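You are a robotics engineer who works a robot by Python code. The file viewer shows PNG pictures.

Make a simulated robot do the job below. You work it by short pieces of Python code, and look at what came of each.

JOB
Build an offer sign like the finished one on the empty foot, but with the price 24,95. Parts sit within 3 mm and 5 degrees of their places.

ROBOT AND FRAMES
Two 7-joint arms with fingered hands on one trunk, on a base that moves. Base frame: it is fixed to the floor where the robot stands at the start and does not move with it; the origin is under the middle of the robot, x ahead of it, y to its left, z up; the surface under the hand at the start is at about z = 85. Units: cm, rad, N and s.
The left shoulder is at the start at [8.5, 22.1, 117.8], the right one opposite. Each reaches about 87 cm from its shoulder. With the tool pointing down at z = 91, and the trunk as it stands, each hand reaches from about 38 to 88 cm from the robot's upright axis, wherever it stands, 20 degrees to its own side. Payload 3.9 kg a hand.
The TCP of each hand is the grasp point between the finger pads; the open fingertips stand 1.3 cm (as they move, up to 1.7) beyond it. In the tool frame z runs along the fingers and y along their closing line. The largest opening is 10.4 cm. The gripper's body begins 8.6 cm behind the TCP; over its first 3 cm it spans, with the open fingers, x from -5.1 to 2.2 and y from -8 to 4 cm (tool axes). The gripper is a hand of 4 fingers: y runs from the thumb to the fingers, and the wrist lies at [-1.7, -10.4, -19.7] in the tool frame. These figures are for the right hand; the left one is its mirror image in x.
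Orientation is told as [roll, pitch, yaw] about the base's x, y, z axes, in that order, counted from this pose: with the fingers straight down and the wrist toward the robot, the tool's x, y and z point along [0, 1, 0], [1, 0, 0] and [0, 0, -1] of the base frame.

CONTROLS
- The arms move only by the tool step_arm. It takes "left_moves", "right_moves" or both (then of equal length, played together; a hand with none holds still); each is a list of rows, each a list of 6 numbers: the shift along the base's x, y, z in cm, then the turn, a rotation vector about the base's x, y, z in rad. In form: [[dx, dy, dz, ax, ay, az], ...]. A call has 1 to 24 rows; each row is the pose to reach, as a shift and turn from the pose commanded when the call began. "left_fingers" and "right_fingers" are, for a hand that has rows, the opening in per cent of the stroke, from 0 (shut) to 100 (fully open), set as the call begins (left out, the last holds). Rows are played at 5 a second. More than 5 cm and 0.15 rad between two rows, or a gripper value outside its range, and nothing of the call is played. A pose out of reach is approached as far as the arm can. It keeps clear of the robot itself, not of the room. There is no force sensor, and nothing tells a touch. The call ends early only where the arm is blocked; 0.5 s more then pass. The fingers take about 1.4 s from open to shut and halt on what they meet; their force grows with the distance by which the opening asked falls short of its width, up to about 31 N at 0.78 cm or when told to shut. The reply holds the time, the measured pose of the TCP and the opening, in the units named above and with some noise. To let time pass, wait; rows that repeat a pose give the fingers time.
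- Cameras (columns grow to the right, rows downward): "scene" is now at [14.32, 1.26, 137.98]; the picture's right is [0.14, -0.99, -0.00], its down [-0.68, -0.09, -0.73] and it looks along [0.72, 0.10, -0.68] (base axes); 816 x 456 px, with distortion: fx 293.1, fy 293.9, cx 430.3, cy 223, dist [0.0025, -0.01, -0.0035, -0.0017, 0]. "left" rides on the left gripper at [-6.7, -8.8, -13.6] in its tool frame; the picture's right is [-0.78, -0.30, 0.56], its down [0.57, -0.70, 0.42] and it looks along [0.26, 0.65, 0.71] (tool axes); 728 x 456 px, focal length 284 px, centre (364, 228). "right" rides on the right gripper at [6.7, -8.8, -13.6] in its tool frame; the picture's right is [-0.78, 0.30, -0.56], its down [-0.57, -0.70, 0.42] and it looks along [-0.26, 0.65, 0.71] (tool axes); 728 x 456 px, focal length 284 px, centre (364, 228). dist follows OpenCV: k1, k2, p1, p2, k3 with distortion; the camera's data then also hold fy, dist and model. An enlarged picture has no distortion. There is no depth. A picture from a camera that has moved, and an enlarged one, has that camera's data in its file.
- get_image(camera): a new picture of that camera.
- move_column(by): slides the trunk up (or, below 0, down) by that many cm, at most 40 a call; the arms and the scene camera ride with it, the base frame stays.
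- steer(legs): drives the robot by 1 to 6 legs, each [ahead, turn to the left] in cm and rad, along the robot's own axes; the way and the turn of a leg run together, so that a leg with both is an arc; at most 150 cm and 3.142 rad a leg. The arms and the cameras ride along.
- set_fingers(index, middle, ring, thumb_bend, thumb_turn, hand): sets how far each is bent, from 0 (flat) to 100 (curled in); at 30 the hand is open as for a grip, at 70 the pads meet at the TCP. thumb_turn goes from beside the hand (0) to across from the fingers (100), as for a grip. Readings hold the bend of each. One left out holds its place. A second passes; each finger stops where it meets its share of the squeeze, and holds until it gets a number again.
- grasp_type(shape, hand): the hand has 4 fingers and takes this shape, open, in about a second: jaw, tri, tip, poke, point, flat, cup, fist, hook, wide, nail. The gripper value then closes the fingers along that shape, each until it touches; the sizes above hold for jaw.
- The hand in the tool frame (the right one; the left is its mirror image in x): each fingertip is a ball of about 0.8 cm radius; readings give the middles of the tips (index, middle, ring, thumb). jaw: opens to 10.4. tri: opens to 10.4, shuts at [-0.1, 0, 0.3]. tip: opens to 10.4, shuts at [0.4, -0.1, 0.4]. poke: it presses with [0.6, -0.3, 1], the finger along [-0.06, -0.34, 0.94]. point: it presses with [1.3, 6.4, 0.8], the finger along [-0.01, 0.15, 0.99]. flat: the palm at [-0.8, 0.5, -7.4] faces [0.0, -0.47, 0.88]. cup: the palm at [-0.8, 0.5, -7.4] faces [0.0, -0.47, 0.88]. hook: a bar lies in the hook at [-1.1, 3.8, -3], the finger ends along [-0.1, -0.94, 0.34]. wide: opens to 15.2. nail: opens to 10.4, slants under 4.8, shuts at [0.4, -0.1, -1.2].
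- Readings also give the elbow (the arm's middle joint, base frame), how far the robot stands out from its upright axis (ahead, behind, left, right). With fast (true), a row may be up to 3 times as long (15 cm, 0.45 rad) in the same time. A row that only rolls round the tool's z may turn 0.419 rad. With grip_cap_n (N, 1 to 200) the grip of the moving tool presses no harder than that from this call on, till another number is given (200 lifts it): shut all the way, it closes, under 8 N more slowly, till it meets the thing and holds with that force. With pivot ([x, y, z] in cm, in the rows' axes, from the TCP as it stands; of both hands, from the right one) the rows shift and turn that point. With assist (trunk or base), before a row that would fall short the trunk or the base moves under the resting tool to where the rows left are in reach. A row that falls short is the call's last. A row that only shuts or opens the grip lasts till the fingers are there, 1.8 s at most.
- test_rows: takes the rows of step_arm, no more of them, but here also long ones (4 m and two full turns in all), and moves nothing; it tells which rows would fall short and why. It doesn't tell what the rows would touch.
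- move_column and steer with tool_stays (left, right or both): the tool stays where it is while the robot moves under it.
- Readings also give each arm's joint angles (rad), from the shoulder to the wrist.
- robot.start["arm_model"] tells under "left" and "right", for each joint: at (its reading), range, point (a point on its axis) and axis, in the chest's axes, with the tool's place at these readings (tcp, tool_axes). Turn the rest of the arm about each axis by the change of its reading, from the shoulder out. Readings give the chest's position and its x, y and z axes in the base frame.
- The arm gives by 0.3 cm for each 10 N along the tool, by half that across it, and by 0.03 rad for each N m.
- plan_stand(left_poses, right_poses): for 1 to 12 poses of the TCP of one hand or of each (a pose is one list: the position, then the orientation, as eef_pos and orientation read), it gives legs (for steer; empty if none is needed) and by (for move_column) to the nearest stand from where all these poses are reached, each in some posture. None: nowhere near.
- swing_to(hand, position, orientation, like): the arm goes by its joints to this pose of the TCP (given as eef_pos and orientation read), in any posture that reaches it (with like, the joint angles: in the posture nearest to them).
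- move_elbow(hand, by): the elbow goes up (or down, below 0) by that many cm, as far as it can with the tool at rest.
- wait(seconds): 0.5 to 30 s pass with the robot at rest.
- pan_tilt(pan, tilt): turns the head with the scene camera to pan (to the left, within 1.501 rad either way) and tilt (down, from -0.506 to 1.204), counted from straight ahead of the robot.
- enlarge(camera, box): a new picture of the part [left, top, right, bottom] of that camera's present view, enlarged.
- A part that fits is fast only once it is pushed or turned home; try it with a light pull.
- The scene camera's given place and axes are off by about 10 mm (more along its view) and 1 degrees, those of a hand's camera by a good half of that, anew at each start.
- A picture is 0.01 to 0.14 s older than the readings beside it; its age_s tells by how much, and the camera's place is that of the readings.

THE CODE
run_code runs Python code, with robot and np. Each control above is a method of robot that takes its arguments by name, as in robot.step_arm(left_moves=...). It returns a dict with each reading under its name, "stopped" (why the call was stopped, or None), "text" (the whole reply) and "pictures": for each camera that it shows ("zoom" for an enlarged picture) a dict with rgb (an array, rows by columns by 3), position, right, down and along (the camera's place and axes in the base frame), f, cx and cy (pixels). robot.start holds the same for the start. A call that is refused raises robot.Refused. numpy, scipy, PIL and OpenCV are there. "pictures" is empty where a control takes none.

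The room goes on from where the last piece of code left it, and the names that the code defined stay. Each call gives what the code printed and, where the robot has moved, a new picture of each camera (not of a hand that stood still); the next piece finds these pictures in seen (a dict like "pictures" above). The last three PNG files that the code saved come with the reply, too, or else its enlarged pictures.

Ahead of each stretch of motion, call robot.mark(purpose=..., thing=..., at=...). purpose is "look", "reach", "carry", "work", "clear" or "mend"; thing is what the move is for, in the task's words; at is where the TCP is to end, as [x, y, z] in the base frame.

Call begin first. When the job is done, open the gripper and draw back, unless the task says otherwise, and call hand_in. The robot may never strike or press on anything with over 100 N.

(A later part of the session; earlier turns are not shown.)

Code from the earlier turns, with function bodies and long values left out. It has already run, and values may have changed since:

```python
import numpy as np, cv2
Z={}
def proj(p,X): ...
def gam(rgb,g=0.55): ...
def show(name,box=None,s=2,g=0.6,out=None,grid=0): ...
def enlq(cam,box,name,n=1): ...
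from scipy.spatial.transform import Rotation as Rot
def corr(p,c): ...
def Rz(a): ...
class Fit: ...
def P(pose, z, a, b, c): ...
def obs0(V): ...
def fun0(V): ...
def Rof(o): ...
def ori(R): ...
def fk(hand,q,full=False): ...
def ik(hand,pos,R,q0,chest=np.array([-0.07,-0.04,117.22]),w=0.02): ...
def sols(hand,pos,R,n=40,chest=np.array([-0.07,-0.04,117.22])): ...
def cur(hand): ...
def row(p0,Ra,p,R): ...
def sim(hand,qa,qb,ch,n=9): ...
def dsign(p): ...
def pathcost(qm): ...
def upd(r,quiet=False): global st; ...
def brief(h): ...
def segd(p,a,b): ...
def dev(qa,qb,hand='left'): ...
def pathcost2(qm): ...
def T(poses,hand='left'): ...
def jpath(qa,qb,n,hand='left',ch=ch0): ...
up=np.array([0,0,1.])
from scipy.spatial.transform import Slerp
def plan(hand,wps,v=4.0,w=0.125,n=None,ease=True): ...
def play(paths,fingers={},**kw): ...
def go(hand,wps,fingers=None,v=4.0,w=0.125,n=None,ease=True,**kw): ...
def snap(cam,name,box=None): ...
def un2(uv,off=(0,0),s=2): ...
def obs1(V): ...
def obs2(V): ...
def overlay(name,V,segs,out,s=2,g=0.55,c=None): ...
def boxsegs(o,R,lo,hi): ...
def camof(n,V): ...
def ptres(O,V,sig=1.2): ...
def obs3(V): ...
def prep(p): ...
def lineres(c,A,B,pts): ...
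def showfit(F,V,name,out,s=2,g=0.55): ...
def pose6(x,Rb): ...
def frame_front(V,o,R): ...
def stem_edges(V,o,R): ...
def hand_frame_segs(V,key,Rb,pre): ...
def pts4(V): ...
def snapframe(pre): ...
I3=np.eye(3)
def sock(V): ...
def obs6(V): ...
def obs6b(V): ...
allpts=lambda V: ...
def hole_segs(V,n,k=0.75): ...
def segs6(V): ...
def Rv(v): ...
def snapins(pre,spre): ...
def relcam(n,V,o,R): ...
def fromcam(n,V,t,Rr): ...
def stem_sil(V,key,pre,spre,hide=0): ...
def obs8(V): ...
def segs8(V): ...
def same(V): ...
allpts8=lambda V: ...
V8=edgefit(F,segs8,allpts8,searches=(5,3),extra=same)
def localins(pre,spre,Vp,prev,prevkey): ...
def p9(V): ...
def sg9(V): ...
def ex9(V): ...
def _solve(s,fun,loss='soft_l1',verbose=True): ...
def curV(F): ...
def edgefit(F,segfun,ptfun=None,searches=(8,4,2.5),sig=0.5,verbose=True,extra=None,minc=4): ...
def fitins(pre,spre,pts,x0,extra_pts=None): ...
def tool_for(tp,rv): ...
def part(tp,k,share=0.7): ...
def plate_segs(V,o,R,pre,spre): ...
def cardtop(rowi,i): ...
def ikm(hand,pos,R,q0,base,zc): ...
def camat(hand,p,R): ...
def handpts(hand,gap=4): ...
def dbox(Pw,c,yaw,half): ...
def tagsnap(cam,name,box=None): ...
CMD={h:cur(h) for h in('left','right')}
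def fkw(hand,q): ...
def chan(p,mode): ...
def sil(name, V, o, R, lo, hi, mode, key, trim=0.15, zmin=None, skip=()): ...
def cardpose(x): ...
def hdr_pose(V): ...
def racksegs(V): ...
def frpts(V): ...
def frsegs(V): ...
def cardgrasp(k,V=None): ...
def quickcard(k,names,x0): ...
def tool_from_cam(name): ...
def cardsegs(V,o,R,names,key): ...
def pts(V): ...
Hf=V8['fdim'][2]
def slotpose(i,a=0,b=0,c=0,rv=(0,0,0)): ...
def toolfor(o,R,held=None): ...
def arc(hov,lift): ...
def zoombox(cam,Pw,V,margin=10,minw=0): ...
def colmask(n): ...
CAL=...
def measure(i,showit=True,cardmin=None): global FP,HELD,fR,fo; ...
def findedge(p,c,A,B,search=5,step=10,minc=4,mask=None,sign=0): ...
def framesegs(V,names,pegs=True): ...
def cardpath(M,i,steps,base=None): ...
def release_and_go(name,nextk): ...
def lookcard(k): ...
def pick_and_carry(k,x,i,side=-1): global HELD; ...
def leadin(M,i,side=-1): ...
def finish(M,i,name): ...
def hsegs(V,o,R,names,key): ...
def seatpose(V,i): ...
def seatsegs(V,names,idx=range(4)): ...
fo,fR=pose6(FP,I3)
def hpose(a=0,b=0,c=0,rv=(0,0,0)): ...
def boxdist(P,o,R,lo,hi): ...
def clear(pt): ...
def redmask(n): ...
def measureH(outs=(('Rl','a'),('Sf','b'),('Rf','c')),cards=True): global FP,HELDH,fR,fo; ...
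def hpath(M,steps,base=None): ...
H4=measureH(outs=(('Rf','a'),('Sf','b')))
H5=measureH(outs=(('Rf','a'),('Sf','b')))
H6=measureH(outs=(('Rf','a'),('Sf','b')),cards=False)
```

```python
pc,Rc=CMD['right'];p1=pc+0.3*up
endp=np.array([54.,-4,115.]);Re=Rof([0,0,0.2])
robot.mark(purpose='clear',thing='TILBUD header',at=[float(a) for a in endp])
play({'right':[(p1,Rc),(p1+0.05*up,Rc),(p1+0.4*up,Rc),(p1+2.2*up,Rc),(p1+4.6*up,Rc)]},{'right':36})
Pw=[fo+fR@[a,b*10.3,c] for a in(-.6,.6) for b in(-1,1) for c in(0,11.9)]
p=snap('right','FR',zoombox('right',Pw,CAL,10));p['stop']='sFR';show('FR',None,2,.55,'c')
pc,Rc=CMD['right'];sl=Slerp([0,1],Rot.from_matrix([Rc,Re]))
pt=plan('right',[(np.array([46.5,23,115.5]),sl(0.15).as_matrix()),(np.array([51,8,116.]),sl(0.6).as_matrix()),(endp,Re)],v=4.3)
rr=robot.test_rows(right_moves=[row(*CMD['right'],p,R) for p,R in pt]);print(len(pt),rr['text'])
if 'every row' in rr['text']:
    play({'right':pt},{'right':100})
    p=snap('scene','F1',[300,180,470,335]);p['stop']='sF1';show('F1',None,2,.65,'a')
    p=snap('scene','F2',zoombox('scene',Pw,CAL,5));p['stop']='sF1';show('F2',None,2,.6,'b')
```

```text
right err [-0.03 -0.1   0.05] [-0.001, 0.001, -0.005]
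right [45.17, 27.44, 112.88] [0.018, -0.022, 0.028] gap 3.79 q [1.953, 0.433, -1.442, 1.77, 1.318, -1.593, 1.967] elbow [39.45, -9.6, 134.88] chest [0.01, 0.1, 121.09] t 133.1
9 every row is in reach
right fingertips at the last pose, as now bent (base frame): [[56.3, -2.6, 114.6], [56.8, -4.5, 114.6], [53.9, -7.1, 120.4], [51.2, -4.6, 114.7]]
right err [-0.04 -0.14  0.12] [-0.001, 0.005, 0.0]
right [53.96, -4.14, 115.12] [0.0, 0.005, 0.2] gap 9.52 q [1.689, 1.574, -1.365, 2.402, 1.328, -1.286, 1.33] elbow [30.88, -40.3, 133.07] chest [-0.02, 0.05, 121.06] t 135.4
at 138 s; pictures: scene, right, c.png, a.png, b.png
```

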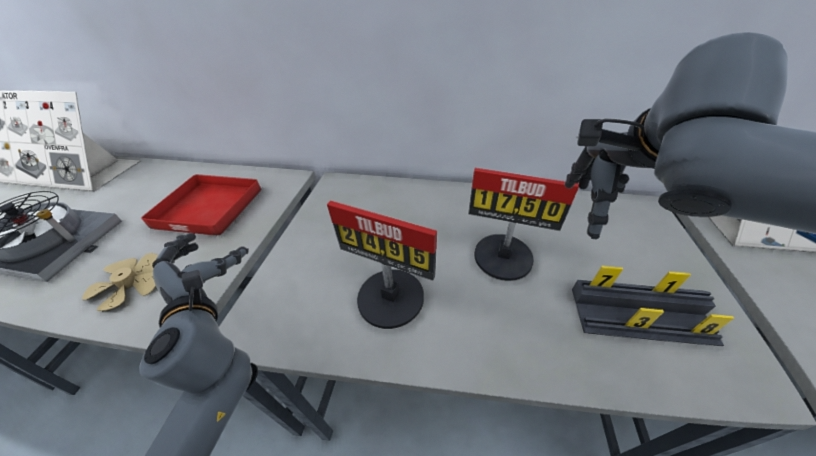

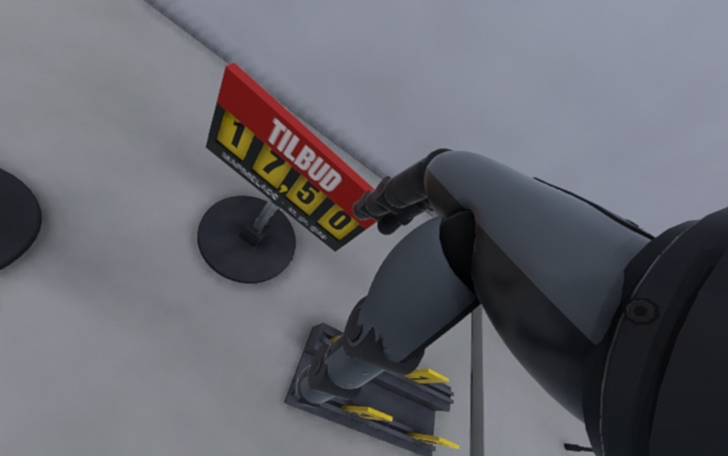

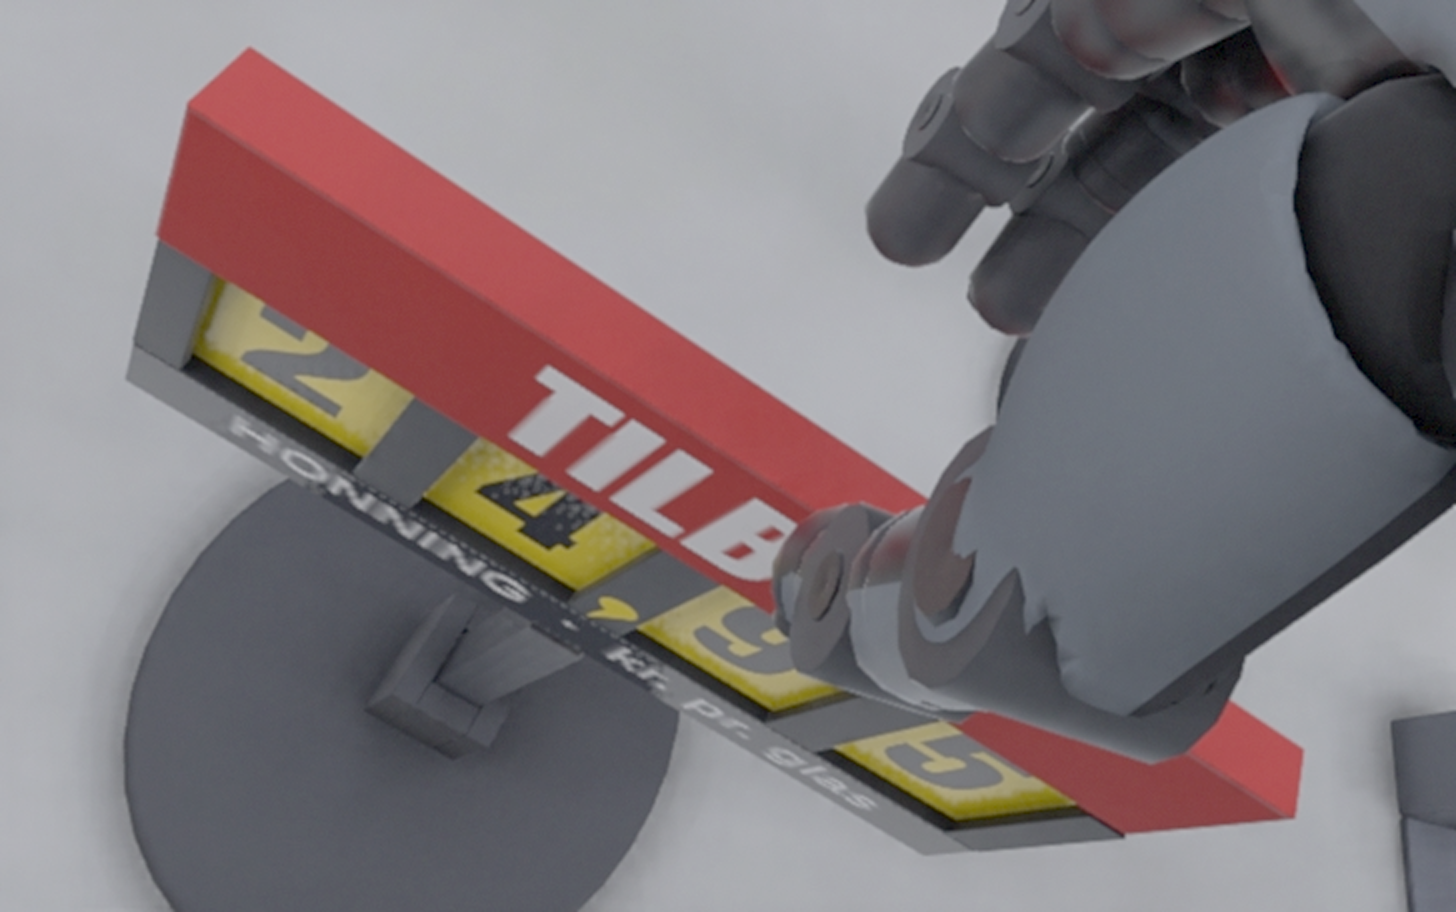

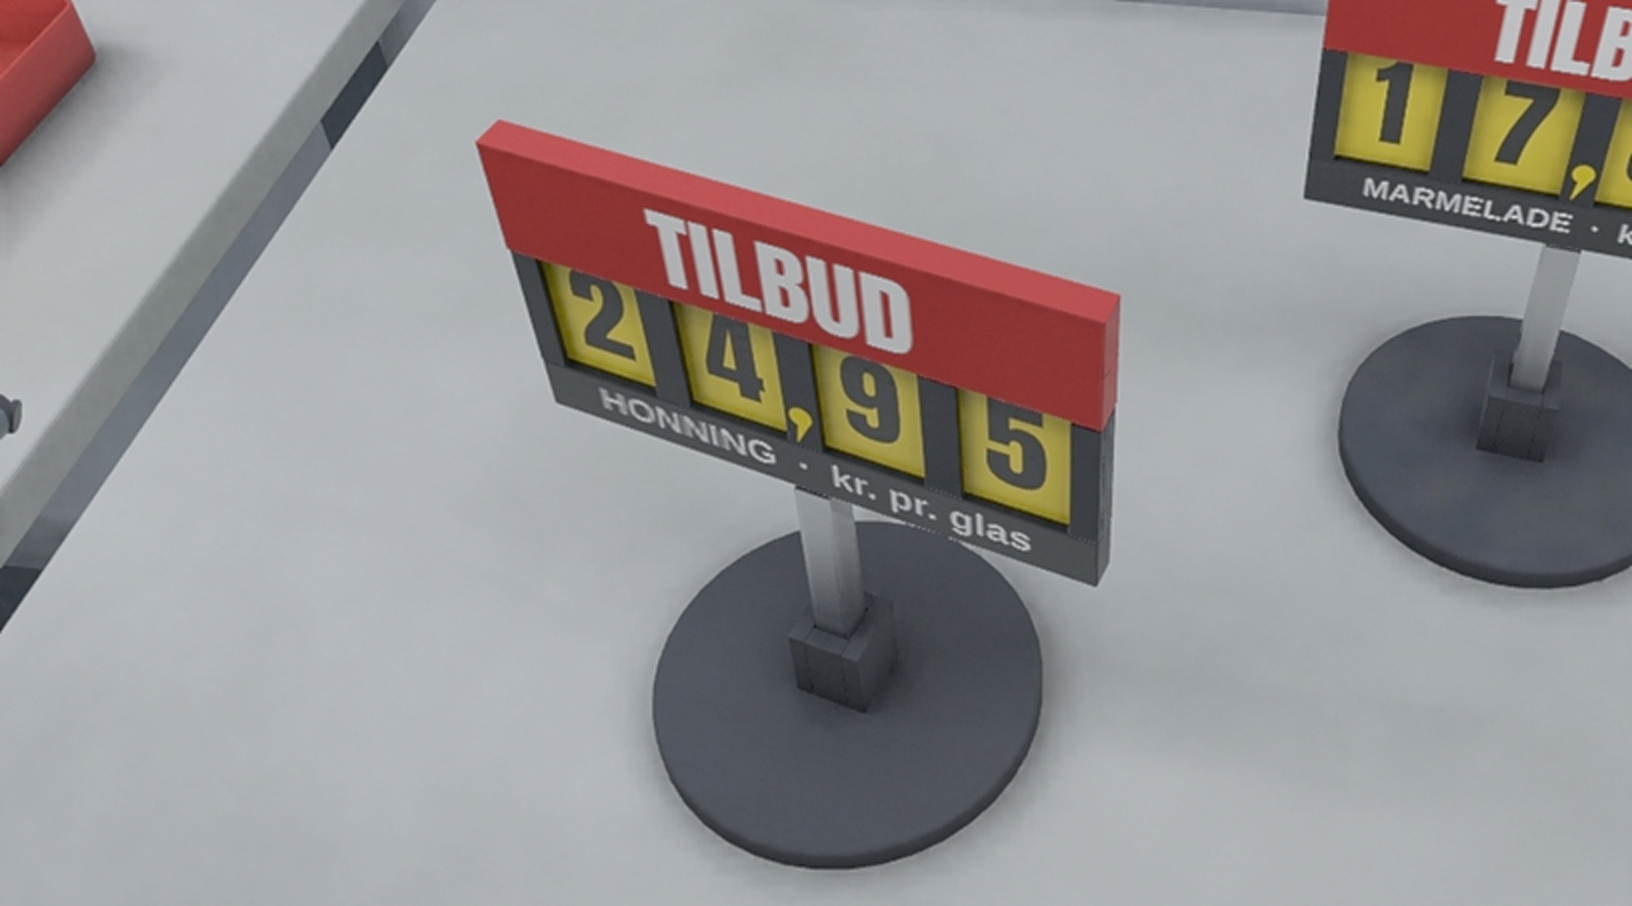

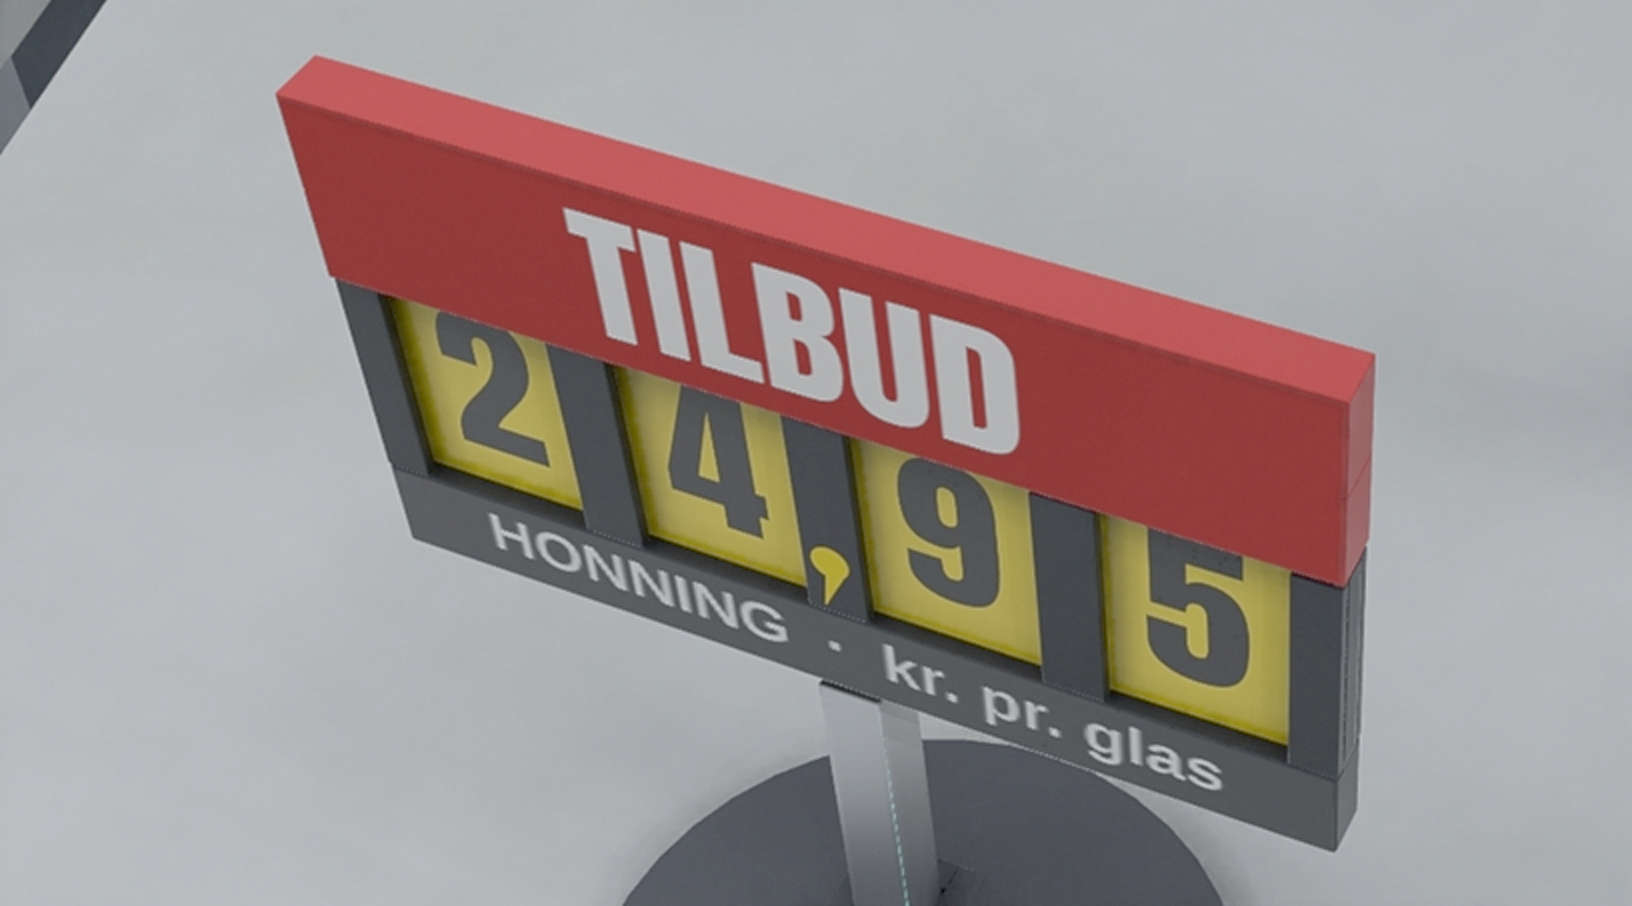

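```python
def fitsign(names,p0,stops):
    G=Fit();G.fixed=dict(CAL);G.add('p',p0,[.5,.5,.3,.02,.02,.05]);G.add('d',[0,0,0.05,0,0,0],[.2,.2,.3,.03,.03,.03])
    for s,sg_ in stops.items(): G.add(s,[0]*6,sg_)
    for n in names: Z[n+'m']=dict(Z[n]);colmask(n+'m')
    def hp_(V):
        o,R=pose6(V['p'],I3);return o+R@(np.array(V['d'][:3])+[0,0,Hf]),R@Rv(V['d'][3:])
    V=edgefit(G,lambda V:hsegs(V,*hp_(V),names,'hf')+framesegs(V,[n+'m' for n in names],pegs=False),None,searches=(22,12,5,2.5),verbose=True,minc=8)
    G.S=[((s[0][:-1] if s[0][-1]=='m' else s[0]),)+tuple(s[1:]) for s in G.S]
    return G,V
print('built');Gb,Vb=fitsign(['F2','FR'],[44.76,27.1,98.0,0,0,-0.034],{'sF1':[.04]*3+[.0006]*3,'sFR':[.3]*3+[.003]*3})
Po=[np.array([66.5,5.6,97.9])+Rz(.094)@[a,b*10.3,c] for a in(-.6,.6) for b in(-1,1) for c in(0,11.9)]
p=snap('scene','O1',zoombox('scene',Po,CAL,5));p['stop']='sF1';p=snap('right','O2',zoombox('right',Po,CAL,10));p['stop']='sO2'
print('finished');Go,Vo=fitsign(['O1','O2'],[66.5,5.6,97.9,0,0,0.094],{'sF1':[.04]*3+[.0006]*3,'sO2':[.3]*3+[.003]*3})
showfit(Go,Vo,'O1','a',g=.6)
p=snap('scene','FS',[365,268,415,310]);p['stop']='sF1';show('FS',None,2,.4,'b')
snap('scene','FA');show('FA',None,2,.7,'c')
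print([k for k in CAL],[k for k in V8] if isinstance(V8,dict) else V8)
```

```text
built
p [44.798, 27.05, 97.983, 0.003, -0.006, -0.02] +- [0.067, 0.056, 0.081, 0.003, 0.005, 0.002]
d [0.025, 0.005, 0.045, -0.002, 0.007, 0.009] +- [0.022, 0.019, 0.044, 0.003, 0.005, 0.001]
sF1 [-0.007, -0.0, 0.004, -0.0, -0.0, -0.0] +- [0.04, 0.039, 0.039, 0.001, 0.001, 0.001]
sFR [0.404, 0.177, -0.024, 0.0, -0.001, 0.003] +- [0.063, 0.069, 0.072, 0.002, 0.002, 0.001]
rms 0.32 n 268
finished
p [66.312, 5.683, 97.988, 0.001, -0.012, 0.096] +- [0.066, 0.057, 0.064, 0.003, 0.008, 0.004]
d [0.049, -0.004, 0.059, 0.002, 0.012, 0.001] +- [0.041, 0.018, 0.036, 0.003, 0.01, 0.004]
sF1 [-0.002, -0.001, 0.007, 0.0, -0.0, 0.0] +- [0.04, 0.039, 0.039, 0.001, 0.001, 0.001]
sO2 [0.156, 0.228, -0.189, -0.001, -0.0, -0.001] +- [0.098, 0.092, 0.064, 0.002, 0.002, 0.002]
rms 0.65 n 301
['scene', 'right', 'left', 'cd', 'ch', 'fdim', 'W', 'peg', 'sd', 'hdim', 'k0', 'k1', 'k2', 'k3'] ['scene', 'left', 'right', 'zt', 'hd', 'hdim', 'sg', 'sgz', 'rk', 'rkd', 'ft', 'ftd', 'fl', 'fdim', 'fpt', 'fl2', 'sL0', 'sR0', 'sL1', 'sL2', 'sL3', 'sS2', 'fl3', 'sL6', 'sS6', 'p6', 'sd', 'fb', 'sL8', 'sS8', 'p8', 'W']
at 144 s; pictures: a.png, b.png, c.png
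```

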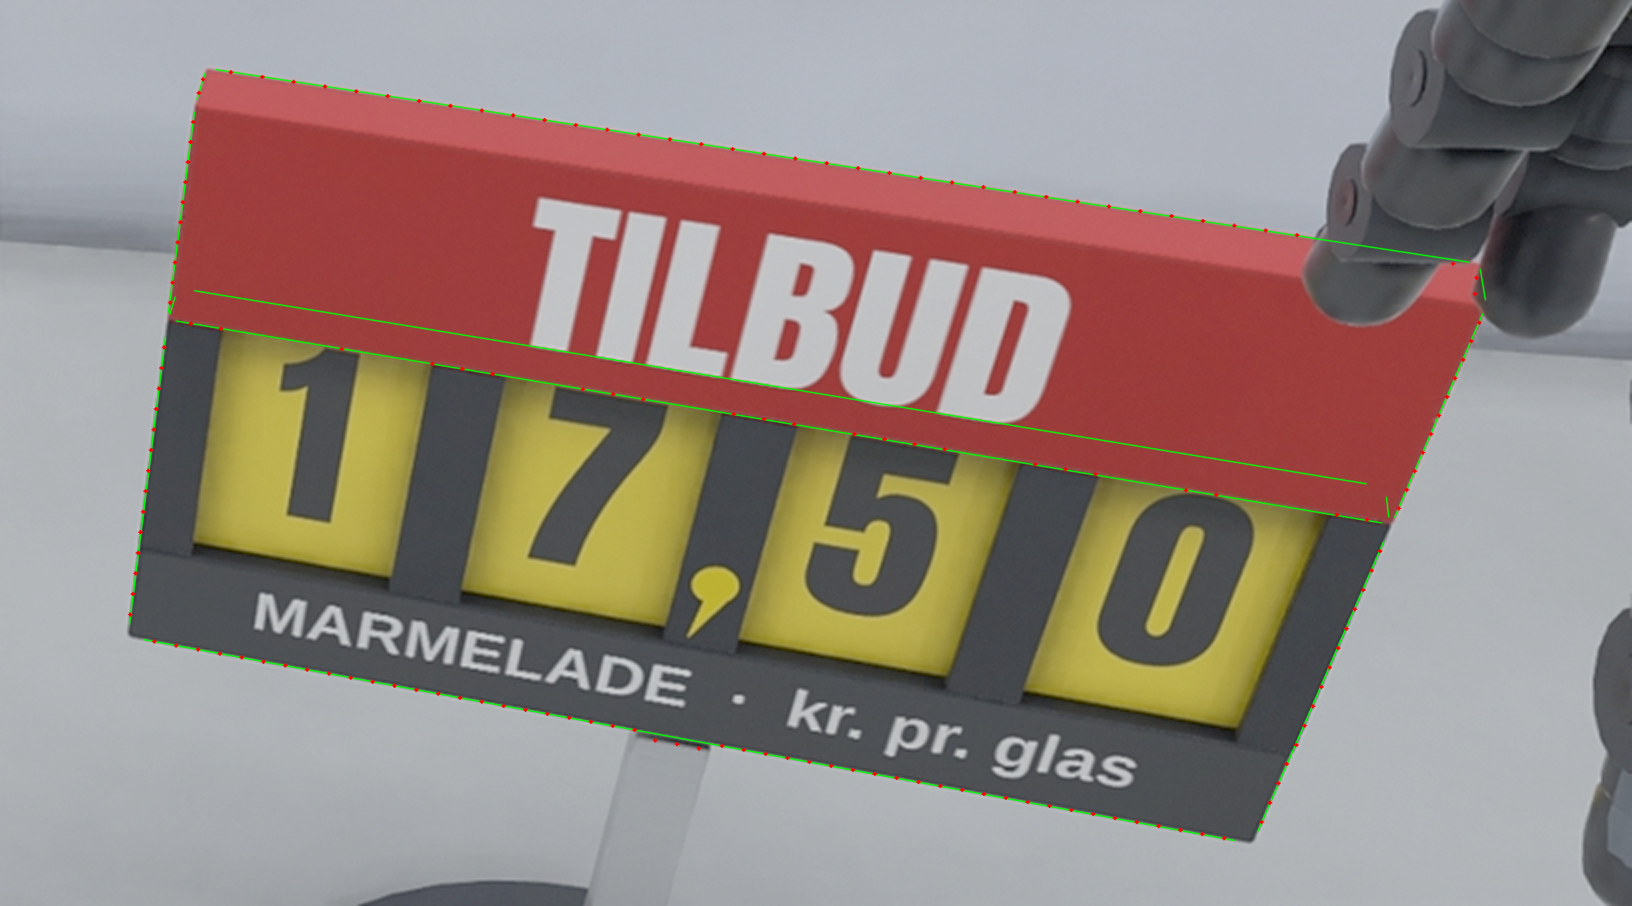

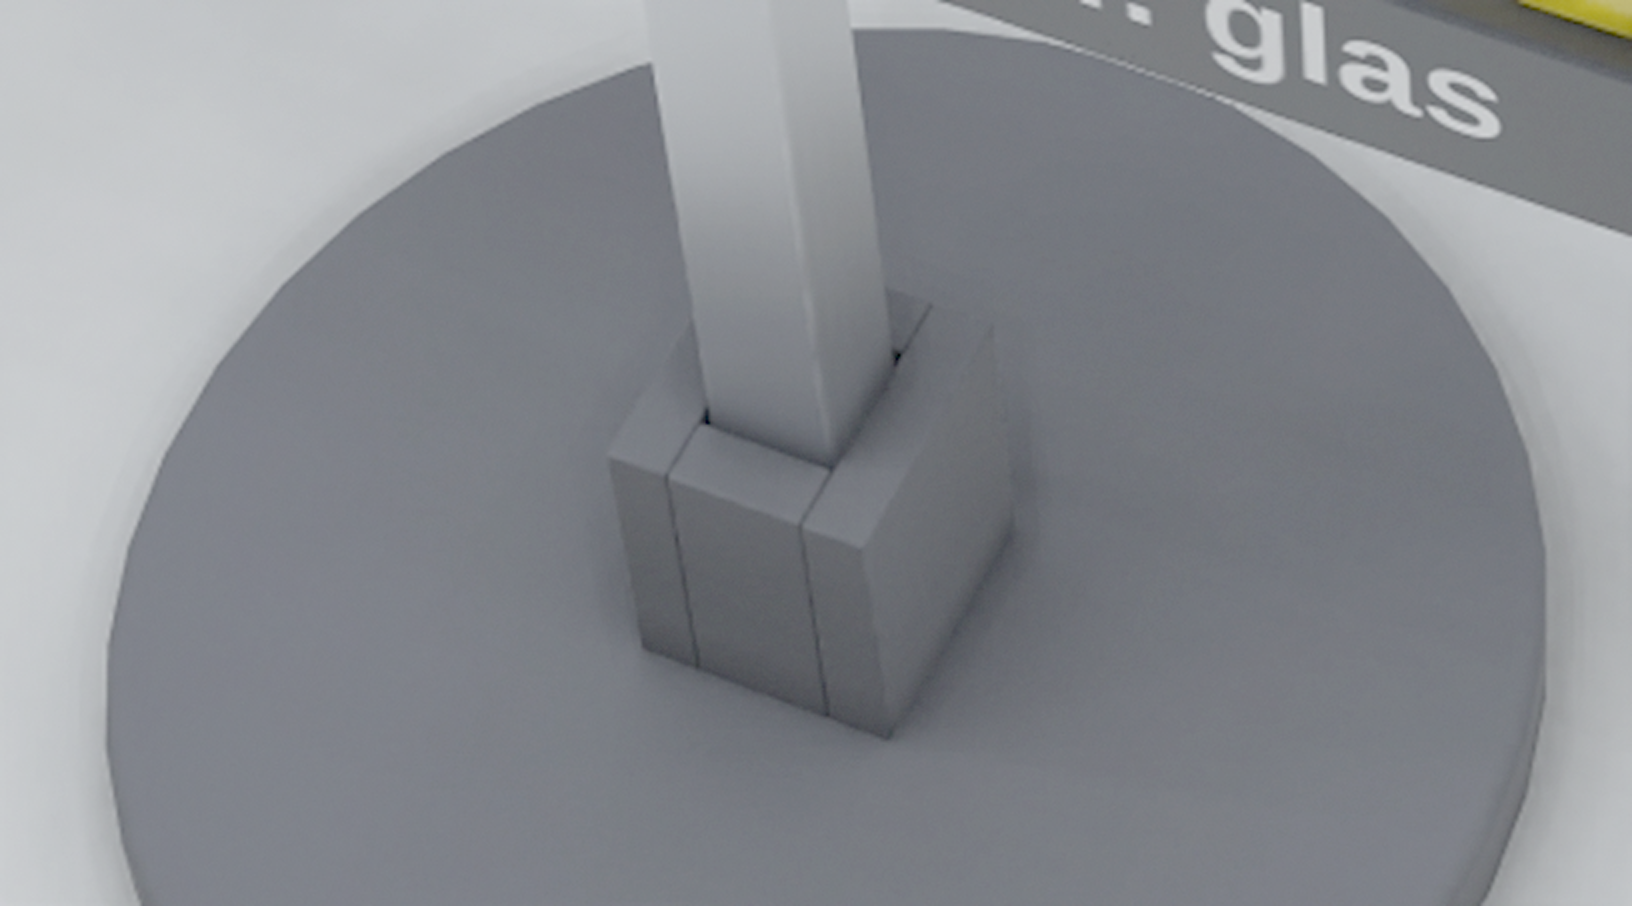

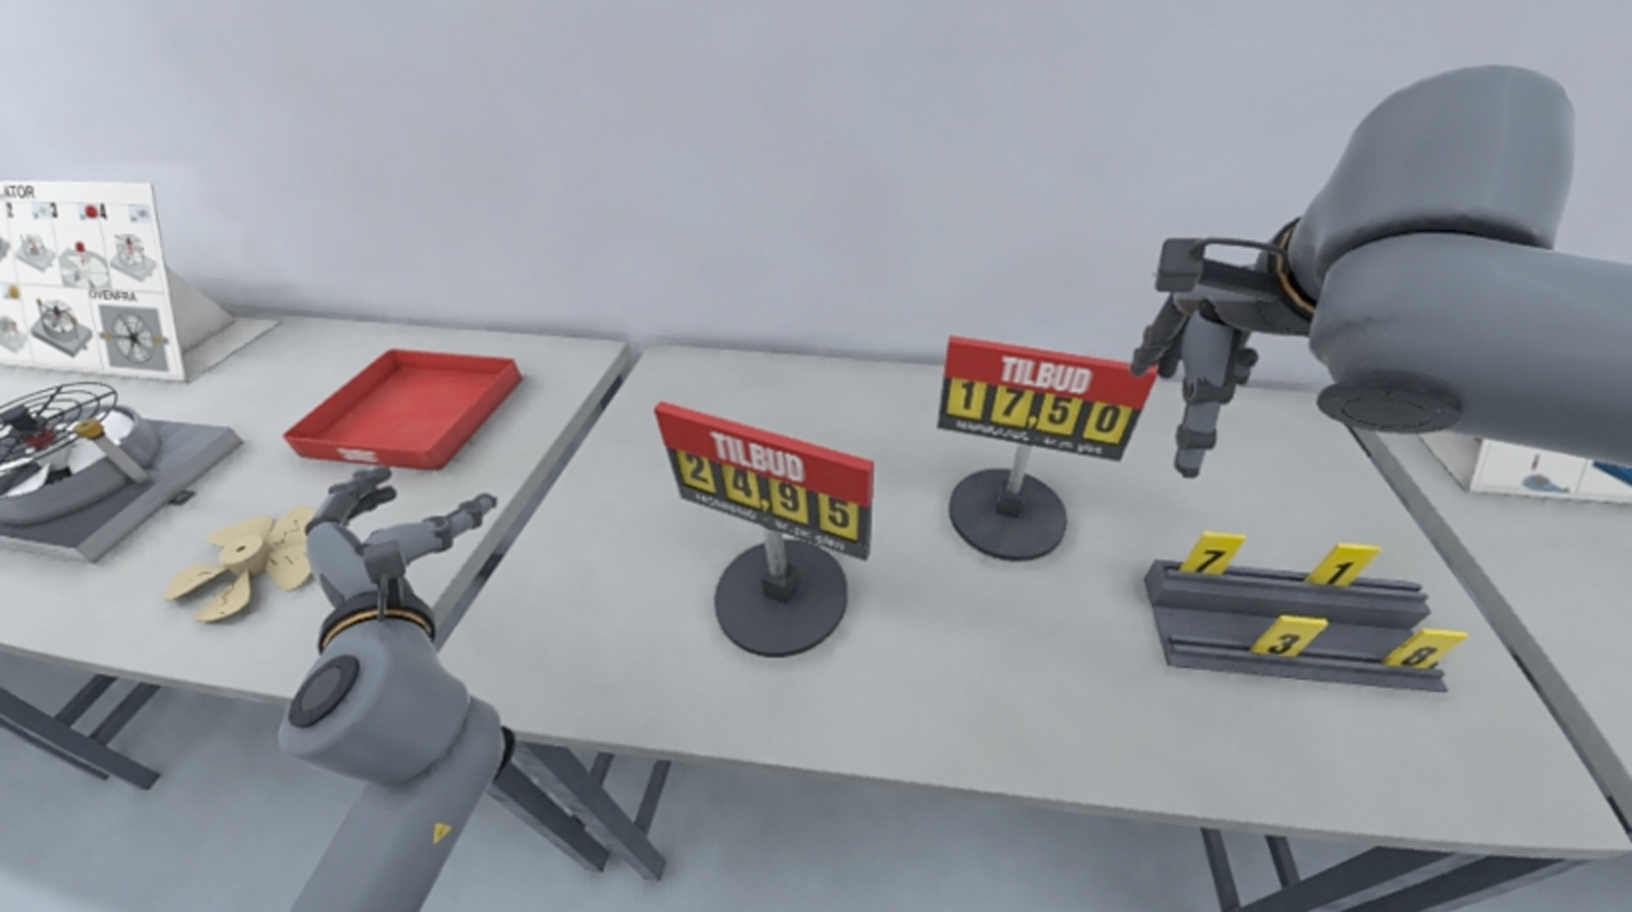

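```python
print(V8['ft'],V8['ftd'])
c=corr(Z['FS'],CAL['scene'])
def hz(u,v,z):
    d=c['along']+c['right']*(u/2-c['cx'])/c['f']+c['down']*(v/2-c['cy'])/c['f'];return c['position']+d*(z-c['position'][2])/d[2]
for z in (88.5,89.5):
    A,B,C_=hz(610,457,z),hz(865,547,z),hz(994,325,z)
    print(z,A,B,C_,'front edge yaw %.3f side edge yaw %.3f'%(np.arctan2(-(A-B)[0],(A-B)[1]),np.arctan2((C_-B)[1],(C_-B)[0])),'centre',(A+C_)/2)
```

```text
[44.95 26.99 -0.02] [1.49 2.83 4.69]
88.5 [44.28 29.1  88.5 ] [44.26 26.21 88.5 ] [47.18 26.18 88.5 ] front edge yaw -0.006 side edge yaw -0.010 centre [45.73 27.64 88.5 ]
89.5 [43.71 28.67 89.5 ] [43.69 25.83 89.5 ] [46.55 25.8  89.5 ] front edge yaw -0.006 side edge yaw -0.010 centre [45.13 27.24 89.5 ]
at 144 s; pictures: none, as the robot has not moved
```

Request:
hand_in()

```text
Handed in.
```

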